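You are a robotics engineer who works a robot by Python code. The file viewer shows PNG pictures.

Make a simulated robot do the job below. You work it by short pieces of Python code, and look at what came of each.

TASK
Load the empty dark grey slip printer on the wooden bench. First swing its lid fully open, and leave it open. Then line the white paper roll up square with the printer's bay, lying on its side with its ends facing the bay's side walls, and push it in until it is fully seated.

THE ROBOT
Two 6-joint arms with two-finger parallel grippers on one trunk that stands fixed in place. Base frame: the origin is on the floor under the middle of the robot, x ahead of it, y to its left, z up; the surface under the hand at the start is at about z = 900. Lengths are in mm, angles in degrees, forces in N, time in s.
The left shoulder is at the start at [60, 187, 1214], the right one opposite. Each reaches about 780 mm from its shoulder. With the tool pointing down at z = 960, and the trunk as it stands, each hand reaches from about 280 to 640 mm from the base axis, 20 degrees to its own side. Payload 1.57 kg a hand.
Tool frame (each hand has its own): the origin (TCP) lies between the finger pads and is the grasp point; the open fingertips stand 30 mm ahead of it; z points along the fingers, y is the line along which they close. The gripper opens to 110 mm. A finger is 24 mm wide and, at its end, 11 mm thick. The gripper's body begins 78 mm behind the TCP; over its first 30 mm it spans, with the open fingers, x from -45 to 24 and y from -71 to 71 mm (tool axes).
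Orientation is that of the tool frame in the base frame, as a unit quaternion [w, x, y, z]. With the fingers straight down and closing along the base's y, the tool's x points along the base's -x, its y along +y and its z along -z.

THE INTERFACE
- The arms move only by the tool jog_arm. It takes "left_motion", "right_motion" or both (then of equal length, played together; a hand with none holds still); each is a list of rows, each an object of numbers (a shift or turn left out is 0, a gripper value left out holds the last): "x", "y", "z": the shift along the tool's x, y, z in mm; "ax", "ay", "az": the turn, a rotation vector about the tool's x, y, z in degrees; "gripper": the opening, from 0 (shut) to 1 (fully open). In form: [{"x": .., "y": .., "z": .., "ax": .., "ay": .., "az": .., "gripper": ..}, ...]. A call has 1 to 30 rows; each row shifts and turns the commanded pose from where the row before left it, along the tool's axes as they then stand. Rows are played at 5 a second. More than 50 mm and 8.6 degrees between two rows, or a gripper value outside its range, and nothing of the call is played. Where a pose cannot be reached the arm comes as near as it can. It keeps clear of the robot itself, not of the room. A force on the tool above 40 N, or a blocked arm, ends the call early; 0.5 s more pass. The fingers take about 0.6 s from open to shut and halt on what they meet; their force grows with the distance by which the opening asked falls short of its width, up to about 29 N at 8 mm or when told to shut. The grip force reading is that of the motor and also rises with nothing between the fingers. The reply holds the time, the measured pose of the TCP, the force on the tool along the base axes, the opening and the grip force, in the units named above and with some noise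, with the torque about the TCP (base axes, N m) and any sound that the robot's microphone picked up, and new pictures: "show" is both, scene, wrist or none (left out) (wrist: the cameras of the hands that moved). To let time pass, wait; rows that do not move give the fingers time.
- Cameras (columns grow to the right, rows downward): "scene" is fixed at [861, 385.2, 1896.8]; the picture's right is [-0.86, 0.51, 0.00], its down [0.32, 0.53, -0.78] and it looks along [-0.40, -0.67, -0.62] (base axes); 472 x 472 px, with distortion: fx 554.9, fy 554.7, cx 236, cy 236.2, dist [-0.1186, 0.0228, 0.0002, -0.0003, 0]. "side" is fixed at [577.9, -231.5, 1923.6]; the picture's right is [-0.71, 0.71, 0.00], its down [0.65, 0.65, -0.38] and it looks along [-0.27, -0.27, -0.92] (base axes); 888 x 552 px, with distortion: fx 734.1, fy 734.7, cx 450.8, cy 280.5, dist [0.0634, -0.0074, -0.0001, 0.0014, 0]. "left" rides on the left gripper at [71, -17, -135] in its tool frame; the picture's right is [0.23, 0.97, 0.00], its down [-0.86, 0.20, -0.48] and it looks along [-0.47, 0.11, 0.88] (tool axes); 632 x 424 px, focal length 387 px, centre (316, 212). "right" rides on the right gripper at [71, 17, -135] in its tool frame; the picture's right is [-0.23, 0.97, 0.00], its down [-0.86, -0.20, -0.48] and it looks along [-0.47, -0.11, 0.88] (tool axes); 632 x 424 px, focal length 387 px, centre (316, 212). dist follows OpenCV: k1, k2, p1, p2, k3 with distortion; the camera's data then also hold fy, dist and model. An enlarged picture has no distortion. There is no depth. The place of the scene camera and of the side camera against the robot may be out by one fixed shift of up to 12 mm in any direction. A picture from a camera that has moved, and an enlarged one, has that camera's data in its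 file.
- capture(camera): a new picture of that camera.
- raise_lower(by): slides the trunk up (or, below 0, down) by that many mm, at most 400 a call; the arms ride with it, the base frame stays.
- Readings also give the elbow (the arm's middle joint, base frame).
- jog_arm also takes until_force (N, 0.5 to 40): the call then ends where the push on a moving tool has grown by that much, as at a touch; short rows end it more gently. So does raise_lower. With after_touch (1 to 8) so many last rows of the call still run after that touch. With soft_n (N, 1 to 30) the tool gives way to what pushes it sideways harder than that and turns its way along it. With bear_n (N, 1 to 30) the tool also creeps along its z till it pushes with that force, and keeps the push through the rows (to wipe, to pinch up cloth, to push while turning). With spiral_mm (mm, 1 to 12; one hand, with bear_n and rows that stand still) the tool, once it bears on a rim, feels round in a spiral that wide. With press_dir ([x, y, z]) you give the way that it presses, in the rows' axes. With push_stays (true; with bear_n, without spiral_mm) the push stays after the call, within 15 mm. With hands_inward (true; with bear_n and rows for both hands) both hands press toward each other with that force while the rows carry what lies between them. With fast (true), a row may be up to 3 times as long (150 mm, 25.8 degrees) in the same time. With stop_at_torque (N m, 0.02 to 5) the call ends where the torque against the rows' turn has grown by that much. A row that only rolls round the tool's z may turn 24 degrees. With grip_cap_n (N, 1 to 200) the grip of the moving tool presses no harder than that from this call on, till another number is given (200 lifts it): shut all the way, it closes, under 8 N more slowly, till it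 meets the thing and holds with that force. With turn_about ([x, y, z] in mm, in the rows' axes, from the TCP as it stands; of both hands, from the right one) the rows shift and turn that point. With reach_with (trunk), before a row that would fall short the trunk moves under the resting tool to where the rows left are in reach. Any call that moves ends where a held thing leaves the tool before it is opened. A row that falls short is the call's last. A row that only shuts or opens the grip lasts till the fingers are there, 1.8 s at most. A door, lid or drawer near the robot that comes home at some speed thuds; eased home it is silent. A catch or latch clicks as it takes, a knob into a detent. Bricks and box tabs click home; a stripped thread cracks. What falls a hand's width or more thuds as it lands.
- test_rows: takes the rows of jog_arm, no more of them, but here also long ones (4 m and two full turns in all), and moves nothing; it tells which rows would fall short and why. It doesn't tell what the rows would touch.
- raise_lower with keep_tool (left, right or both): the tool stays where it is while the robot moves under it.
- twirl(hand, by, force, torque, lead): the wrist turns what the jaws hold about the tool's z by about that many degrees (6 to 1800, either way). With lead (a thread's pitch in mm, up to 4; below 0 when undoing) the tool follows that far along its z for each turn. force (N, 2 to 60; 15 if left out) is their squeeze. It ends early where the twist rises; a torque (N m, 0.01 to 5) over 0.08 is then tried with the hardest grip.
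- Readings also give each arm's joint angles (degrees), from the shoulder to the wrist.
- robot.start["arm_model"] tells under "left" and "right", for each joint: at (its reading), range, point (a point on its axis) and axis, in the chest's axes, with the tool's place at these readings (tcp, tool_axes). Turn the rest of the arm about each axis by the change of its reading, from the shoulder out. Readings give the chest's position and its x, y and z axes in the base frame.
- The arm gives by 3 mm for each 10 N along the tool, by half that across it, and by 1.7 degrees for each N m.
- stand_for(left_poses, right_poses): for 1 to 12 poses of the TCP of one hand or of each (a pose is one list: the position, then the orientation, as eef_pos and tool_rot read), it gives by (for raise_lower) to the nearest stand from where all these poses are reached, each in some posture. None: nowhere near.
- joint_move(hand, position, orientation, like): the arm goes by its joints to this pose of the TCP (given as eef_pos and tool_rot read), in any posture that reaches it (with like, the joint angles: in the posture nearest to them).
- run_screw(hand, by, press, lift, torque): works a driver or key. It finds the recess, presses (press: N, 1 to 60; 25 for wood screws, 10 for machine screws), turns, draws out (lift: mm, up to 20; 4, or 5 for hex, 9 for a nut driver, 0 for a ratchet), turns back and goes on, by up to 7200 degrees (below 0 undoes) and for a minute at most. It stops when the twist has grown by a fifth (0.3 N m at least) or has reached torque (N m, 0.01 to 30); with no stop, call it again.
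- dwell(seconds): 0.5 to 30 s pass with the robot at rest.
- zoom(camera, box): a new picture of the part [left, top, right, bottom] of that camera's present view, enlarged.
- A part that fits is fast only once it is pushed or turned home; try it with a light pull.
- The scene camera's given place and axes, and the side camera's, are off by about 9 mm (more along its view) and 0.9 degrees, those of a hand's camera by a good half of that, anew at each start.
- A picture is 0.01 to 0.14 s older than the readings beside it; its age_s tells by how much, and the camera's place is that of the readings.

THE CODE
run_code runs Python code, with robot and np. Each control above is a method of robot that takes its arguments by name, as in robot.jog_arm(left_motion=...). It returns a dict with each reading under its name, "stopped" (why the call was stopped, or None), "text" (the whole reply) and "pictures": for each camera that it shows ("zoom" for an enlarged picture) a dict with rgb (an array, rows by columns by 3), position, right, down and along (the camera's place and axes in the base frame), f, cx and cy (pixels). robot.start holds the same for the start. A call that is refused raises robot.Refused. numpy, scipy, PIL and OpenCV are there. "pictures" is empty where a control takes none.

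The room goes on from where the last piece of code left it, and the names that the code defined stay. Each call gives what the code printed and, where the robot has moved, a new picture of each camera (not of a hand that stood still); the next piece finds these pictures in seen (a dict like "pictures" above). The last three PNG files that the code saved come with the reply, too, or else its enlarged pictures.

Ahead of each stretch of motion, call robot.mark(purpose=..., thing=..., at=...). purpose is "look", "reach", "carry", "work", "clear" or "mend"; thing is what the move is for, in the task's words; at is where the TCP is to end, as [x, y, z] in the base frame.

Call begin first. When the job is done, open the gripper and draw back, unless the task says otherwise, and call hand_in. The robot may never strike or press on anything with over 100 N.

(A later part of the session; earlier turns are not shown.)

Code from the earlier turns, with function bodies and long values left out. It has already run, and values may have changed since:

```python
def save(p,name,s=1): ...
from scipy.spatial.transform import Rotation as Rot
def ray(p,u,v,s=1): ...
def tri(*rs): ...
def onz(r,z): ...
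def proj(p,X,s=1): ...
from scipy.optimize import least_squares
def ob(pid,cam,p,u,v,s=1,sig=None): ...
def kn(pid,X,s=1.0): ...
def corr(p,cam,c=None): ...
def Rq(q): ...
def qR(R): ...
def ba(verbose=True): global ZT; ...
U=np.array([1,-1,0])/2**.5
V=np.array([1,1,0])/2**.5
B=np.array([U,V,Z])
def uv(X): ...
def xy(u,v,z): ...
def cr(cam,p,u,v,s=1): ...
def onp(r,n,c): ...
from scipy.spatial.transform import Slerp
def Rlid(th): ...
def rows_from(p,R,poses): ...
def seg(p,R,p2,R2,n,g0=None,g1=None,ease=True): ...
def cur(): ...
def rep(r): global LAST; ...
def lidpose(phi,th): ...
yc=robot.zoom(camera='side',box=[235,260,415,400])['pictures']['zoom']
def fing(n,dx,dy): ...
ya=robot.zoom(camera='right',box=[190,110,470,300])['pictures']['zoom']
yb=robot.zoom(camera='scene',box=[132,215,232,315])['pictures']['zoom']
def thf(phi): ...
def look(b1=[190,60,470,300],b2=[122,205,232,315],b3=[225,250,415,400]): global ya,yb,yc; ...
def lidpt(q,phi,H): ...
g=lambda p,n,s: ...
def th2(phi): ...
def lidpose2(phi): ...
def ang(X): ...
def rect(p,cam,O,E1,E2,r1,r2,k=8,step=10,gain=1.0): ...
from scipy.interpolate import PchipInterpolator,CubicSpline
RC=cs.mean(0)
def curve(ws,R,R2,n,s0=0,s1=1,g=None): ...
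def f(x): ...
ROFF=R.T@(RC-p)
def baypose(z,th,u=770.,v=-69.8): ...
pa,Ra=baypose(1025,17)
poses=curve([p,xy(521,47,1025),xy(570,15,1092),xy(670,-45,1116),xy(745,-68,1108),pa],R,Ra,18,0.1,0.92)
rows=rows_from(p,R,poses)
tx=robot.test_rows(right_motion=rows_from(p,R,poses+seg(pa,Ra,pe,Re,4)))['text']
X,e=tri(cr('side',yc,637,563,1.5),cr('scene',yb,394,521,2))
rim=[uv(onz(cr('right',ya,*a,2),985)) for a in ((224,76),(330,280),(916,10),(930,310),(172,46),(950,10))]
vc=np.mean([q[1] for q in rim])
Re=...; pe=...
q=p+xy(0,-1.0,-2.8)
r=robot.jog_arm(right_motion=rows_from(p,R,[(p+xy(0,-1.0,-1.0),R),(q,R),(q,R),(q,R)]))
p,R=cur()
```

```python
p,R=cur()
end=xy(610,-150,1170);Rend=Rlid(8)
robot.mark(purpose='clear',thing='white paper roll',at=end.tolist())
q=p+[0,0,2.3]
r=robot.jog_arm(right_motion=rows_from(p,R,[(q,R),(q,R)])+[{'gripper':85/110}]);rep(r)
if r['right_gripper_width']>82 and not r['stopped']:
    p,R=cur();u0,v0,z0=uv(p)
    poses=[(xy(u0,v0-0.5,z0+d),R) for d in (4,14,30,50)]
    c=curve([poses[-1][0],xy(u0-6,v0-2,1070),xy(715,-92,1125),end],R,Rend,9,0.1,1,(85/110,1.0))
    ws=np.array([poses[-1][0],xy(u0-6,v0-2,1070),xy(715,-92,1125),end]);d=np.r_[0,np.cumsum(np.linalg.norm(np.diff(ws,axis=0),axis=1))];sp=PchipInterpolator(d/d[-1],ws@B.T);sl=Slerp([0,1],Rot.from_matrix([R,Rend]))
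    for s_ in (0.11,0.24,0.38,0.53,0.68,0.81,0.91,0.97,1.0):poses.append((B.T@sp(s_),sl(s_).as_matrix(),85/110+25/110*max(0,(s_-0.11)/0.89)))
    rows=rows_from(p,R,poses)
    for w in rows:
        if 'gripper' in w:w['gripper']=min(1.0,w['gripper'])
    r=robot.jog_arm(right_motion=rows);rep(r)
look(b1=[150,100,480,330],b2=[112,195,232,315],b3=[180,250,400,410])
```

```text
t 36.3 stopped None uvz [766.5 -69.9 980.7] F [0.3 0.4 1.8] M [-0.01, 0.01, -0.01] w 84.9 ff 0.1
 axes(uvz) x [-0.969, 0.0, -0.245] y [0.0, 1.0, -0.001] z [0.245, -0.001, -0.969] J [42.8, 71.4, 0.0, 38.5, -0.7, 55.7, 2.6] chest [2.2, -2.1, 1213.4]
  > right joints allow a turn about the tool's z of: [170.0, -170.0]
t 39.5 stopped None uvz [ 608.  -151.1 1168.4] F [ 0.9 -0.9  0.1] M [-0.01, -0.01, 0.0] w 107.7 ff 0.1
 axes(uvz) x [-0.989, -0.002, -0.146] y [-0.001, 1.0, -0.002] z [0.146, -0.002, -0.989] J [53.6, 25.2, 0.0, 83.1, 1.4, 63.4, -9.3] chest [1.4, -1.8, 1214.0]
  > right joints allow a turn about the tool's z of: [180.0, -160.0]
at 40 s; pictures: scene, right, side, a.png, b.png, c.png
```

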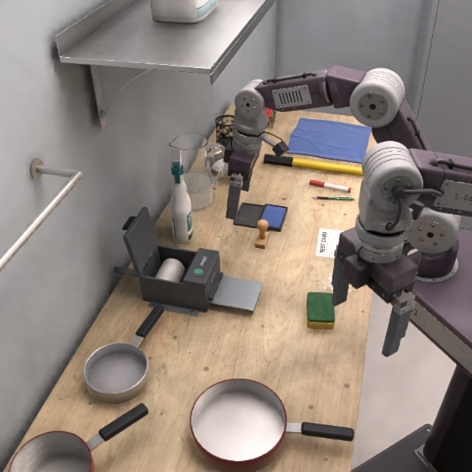

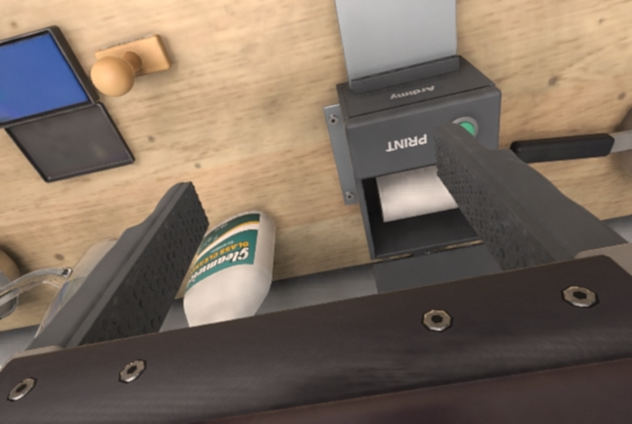

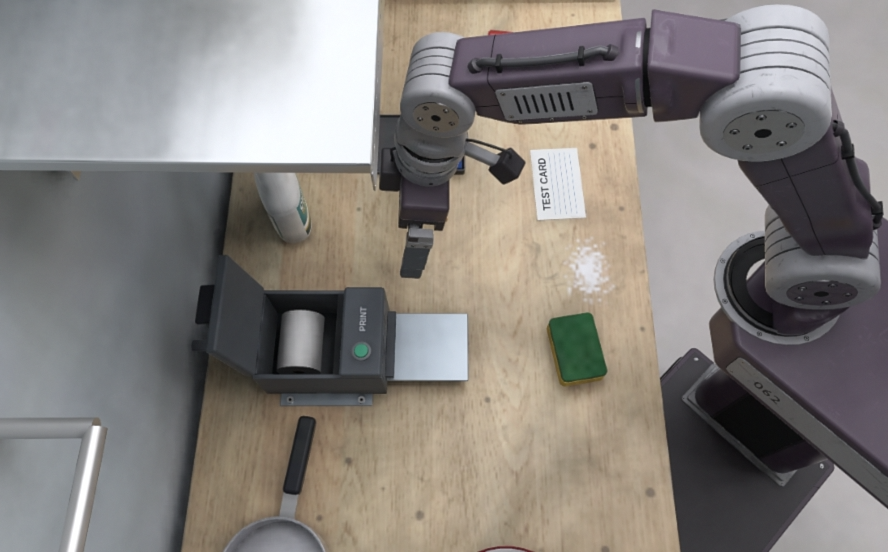

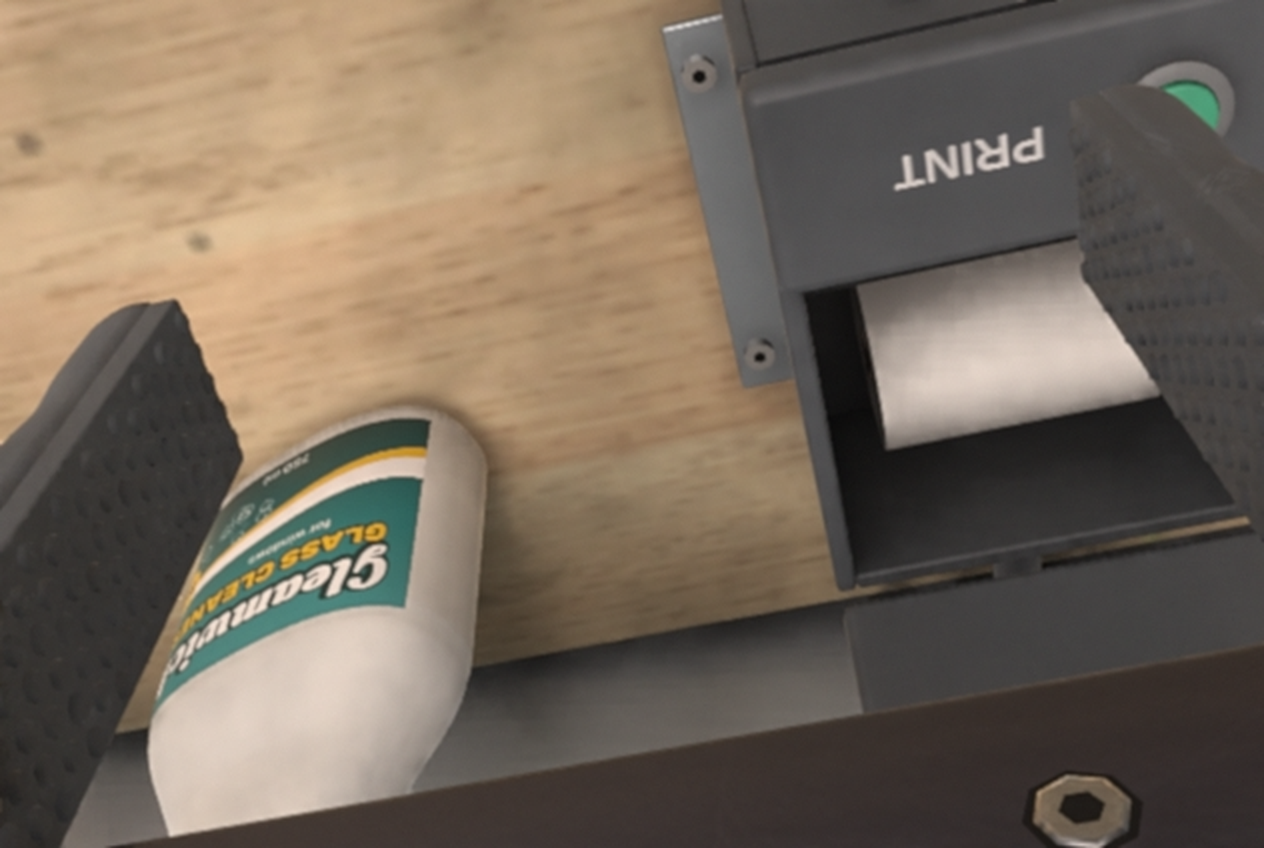

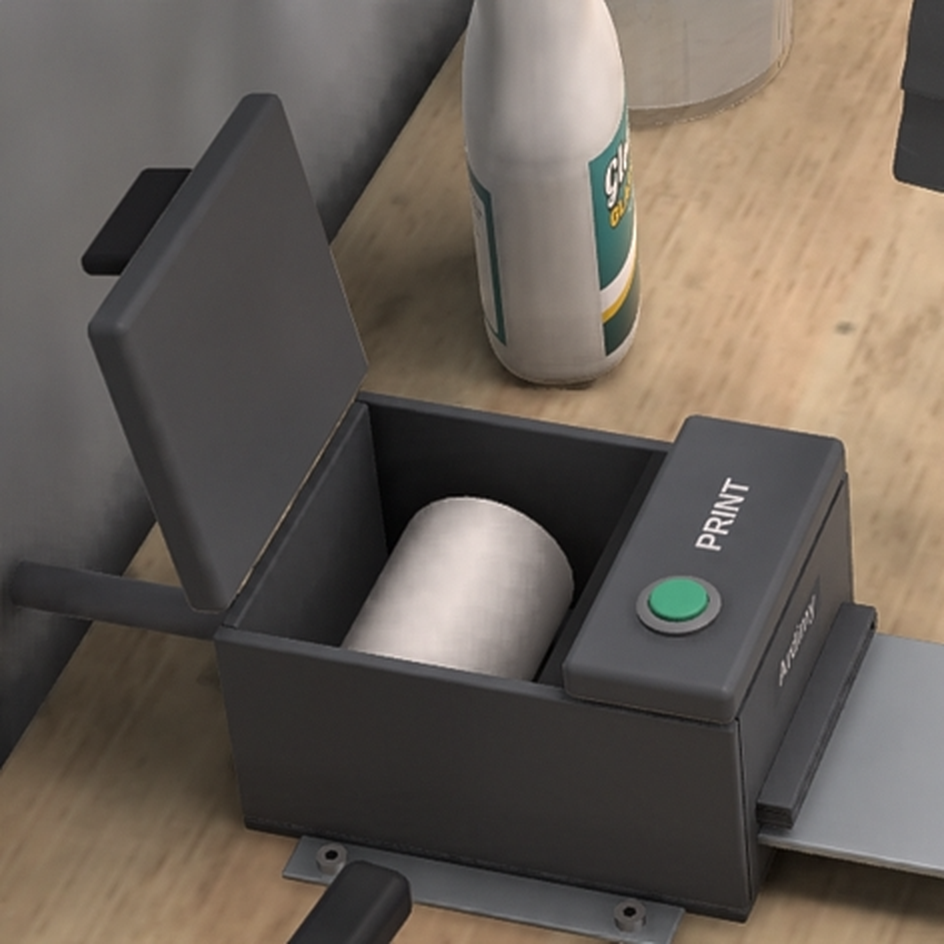

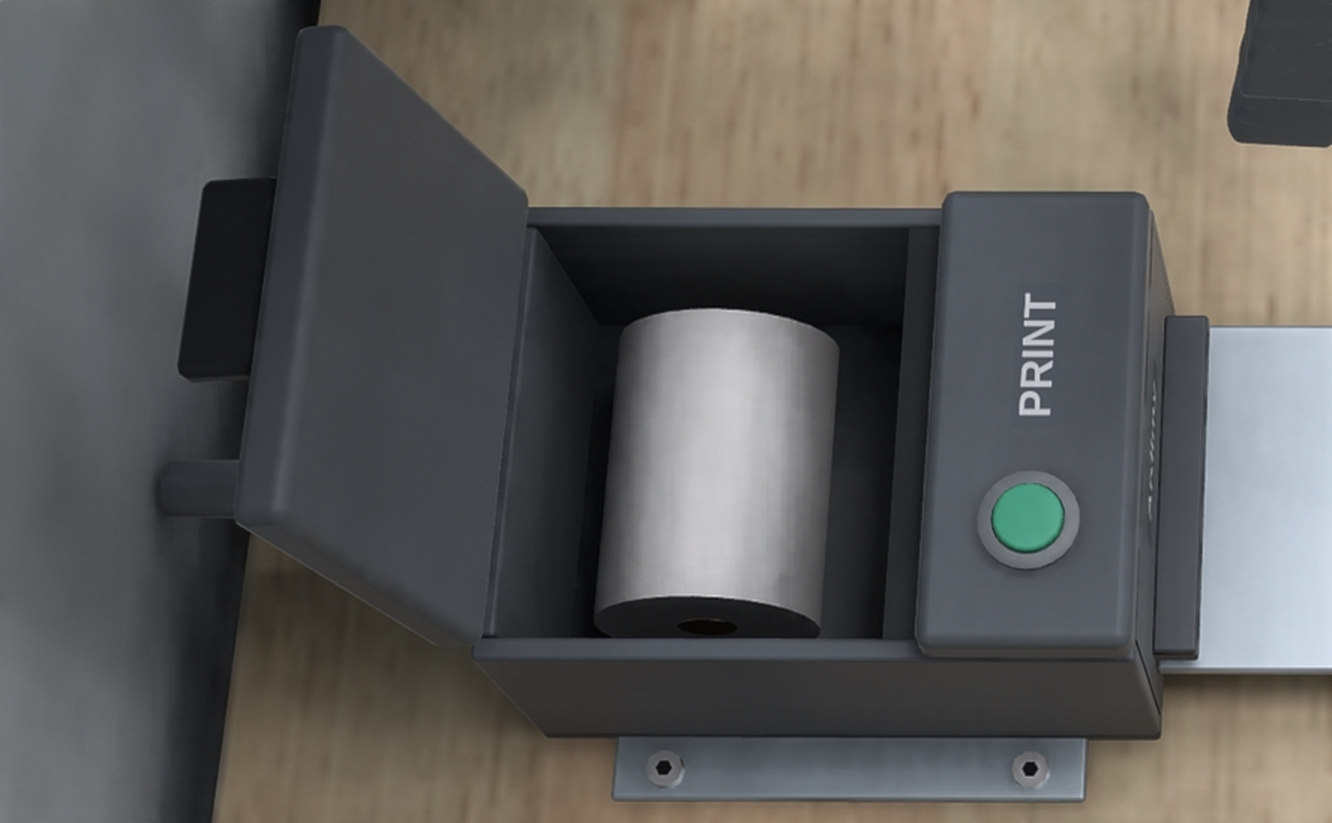

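```python
edge=[('side',yc,1.5,[(620,345),(595,605),(839,360),(821,620)]),('scene',yb,2,[(408,522),(345,642),(570,608),(539,677)]),('right',ya,2,[(900,447),(1150,398)])]
rs=[cr(c,q,*a,s) for c,q,s,l in edge for a in l]
def f(x):
    c=xy(x[0],-70,x[1]);a=V+U*x[2];a/=np.linalg.norm(a)
    return [abs((o-c)@np.cross(a,d))/np.linalg.norm(np.cross(a,d))-30 for o,d in rs]
s=least_squares(f,[772,935,0]);print('u,z',s.x[:2],'yaw',np.degrees(s.x[2]),s.fun)
print('near end',uv(onz(cr('side',yc,708,626,1.5),s.x[1])),'lid',ang(onp(cr('side',yc,234,521,1.5),V,-8.5)))
robot.dwell(seconds=1.5)
y2=robot.zoom(camera='side',box=[180,250,400,410])['pictures']['zoom']
for y in (yc,y2):
    m=y['rgb'][215:390,390:570].mean(2)>120;print(np.argwhere(m).mean(0))
```

```text
u,z [776.1 935. ] yaw -0.26672470493618233 [-0.2  0.1 -0.2 -0.3  0.8 -0.2  0.1  1.1 -0.1  0.2]
near end [776.1 -30.4 935. ] lid (array([ 849.8,   -8.5, 1102.9]), 97.5)
[88.2 90.3]
[88.2 90.3]
at 41 s; pictures: scene, side, 089_zoom.png
```

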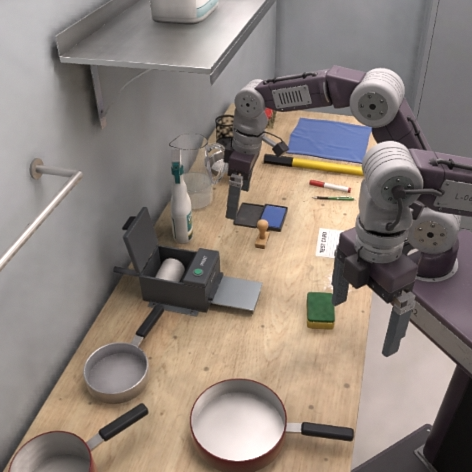

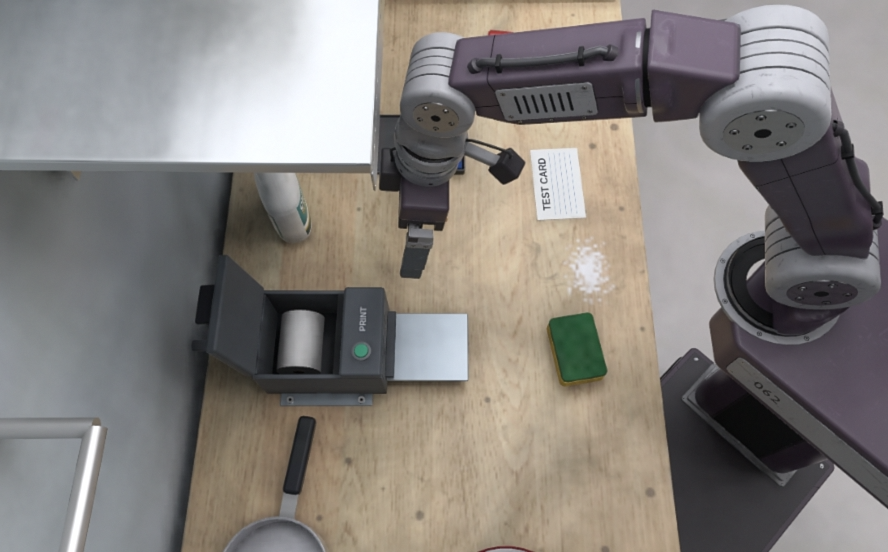

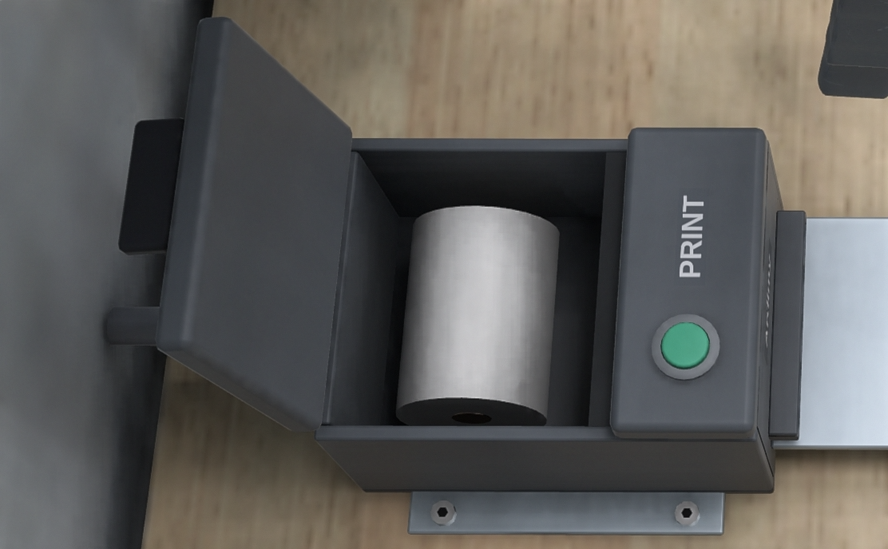

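Request:
hand_in()

```text
Handed in.
```

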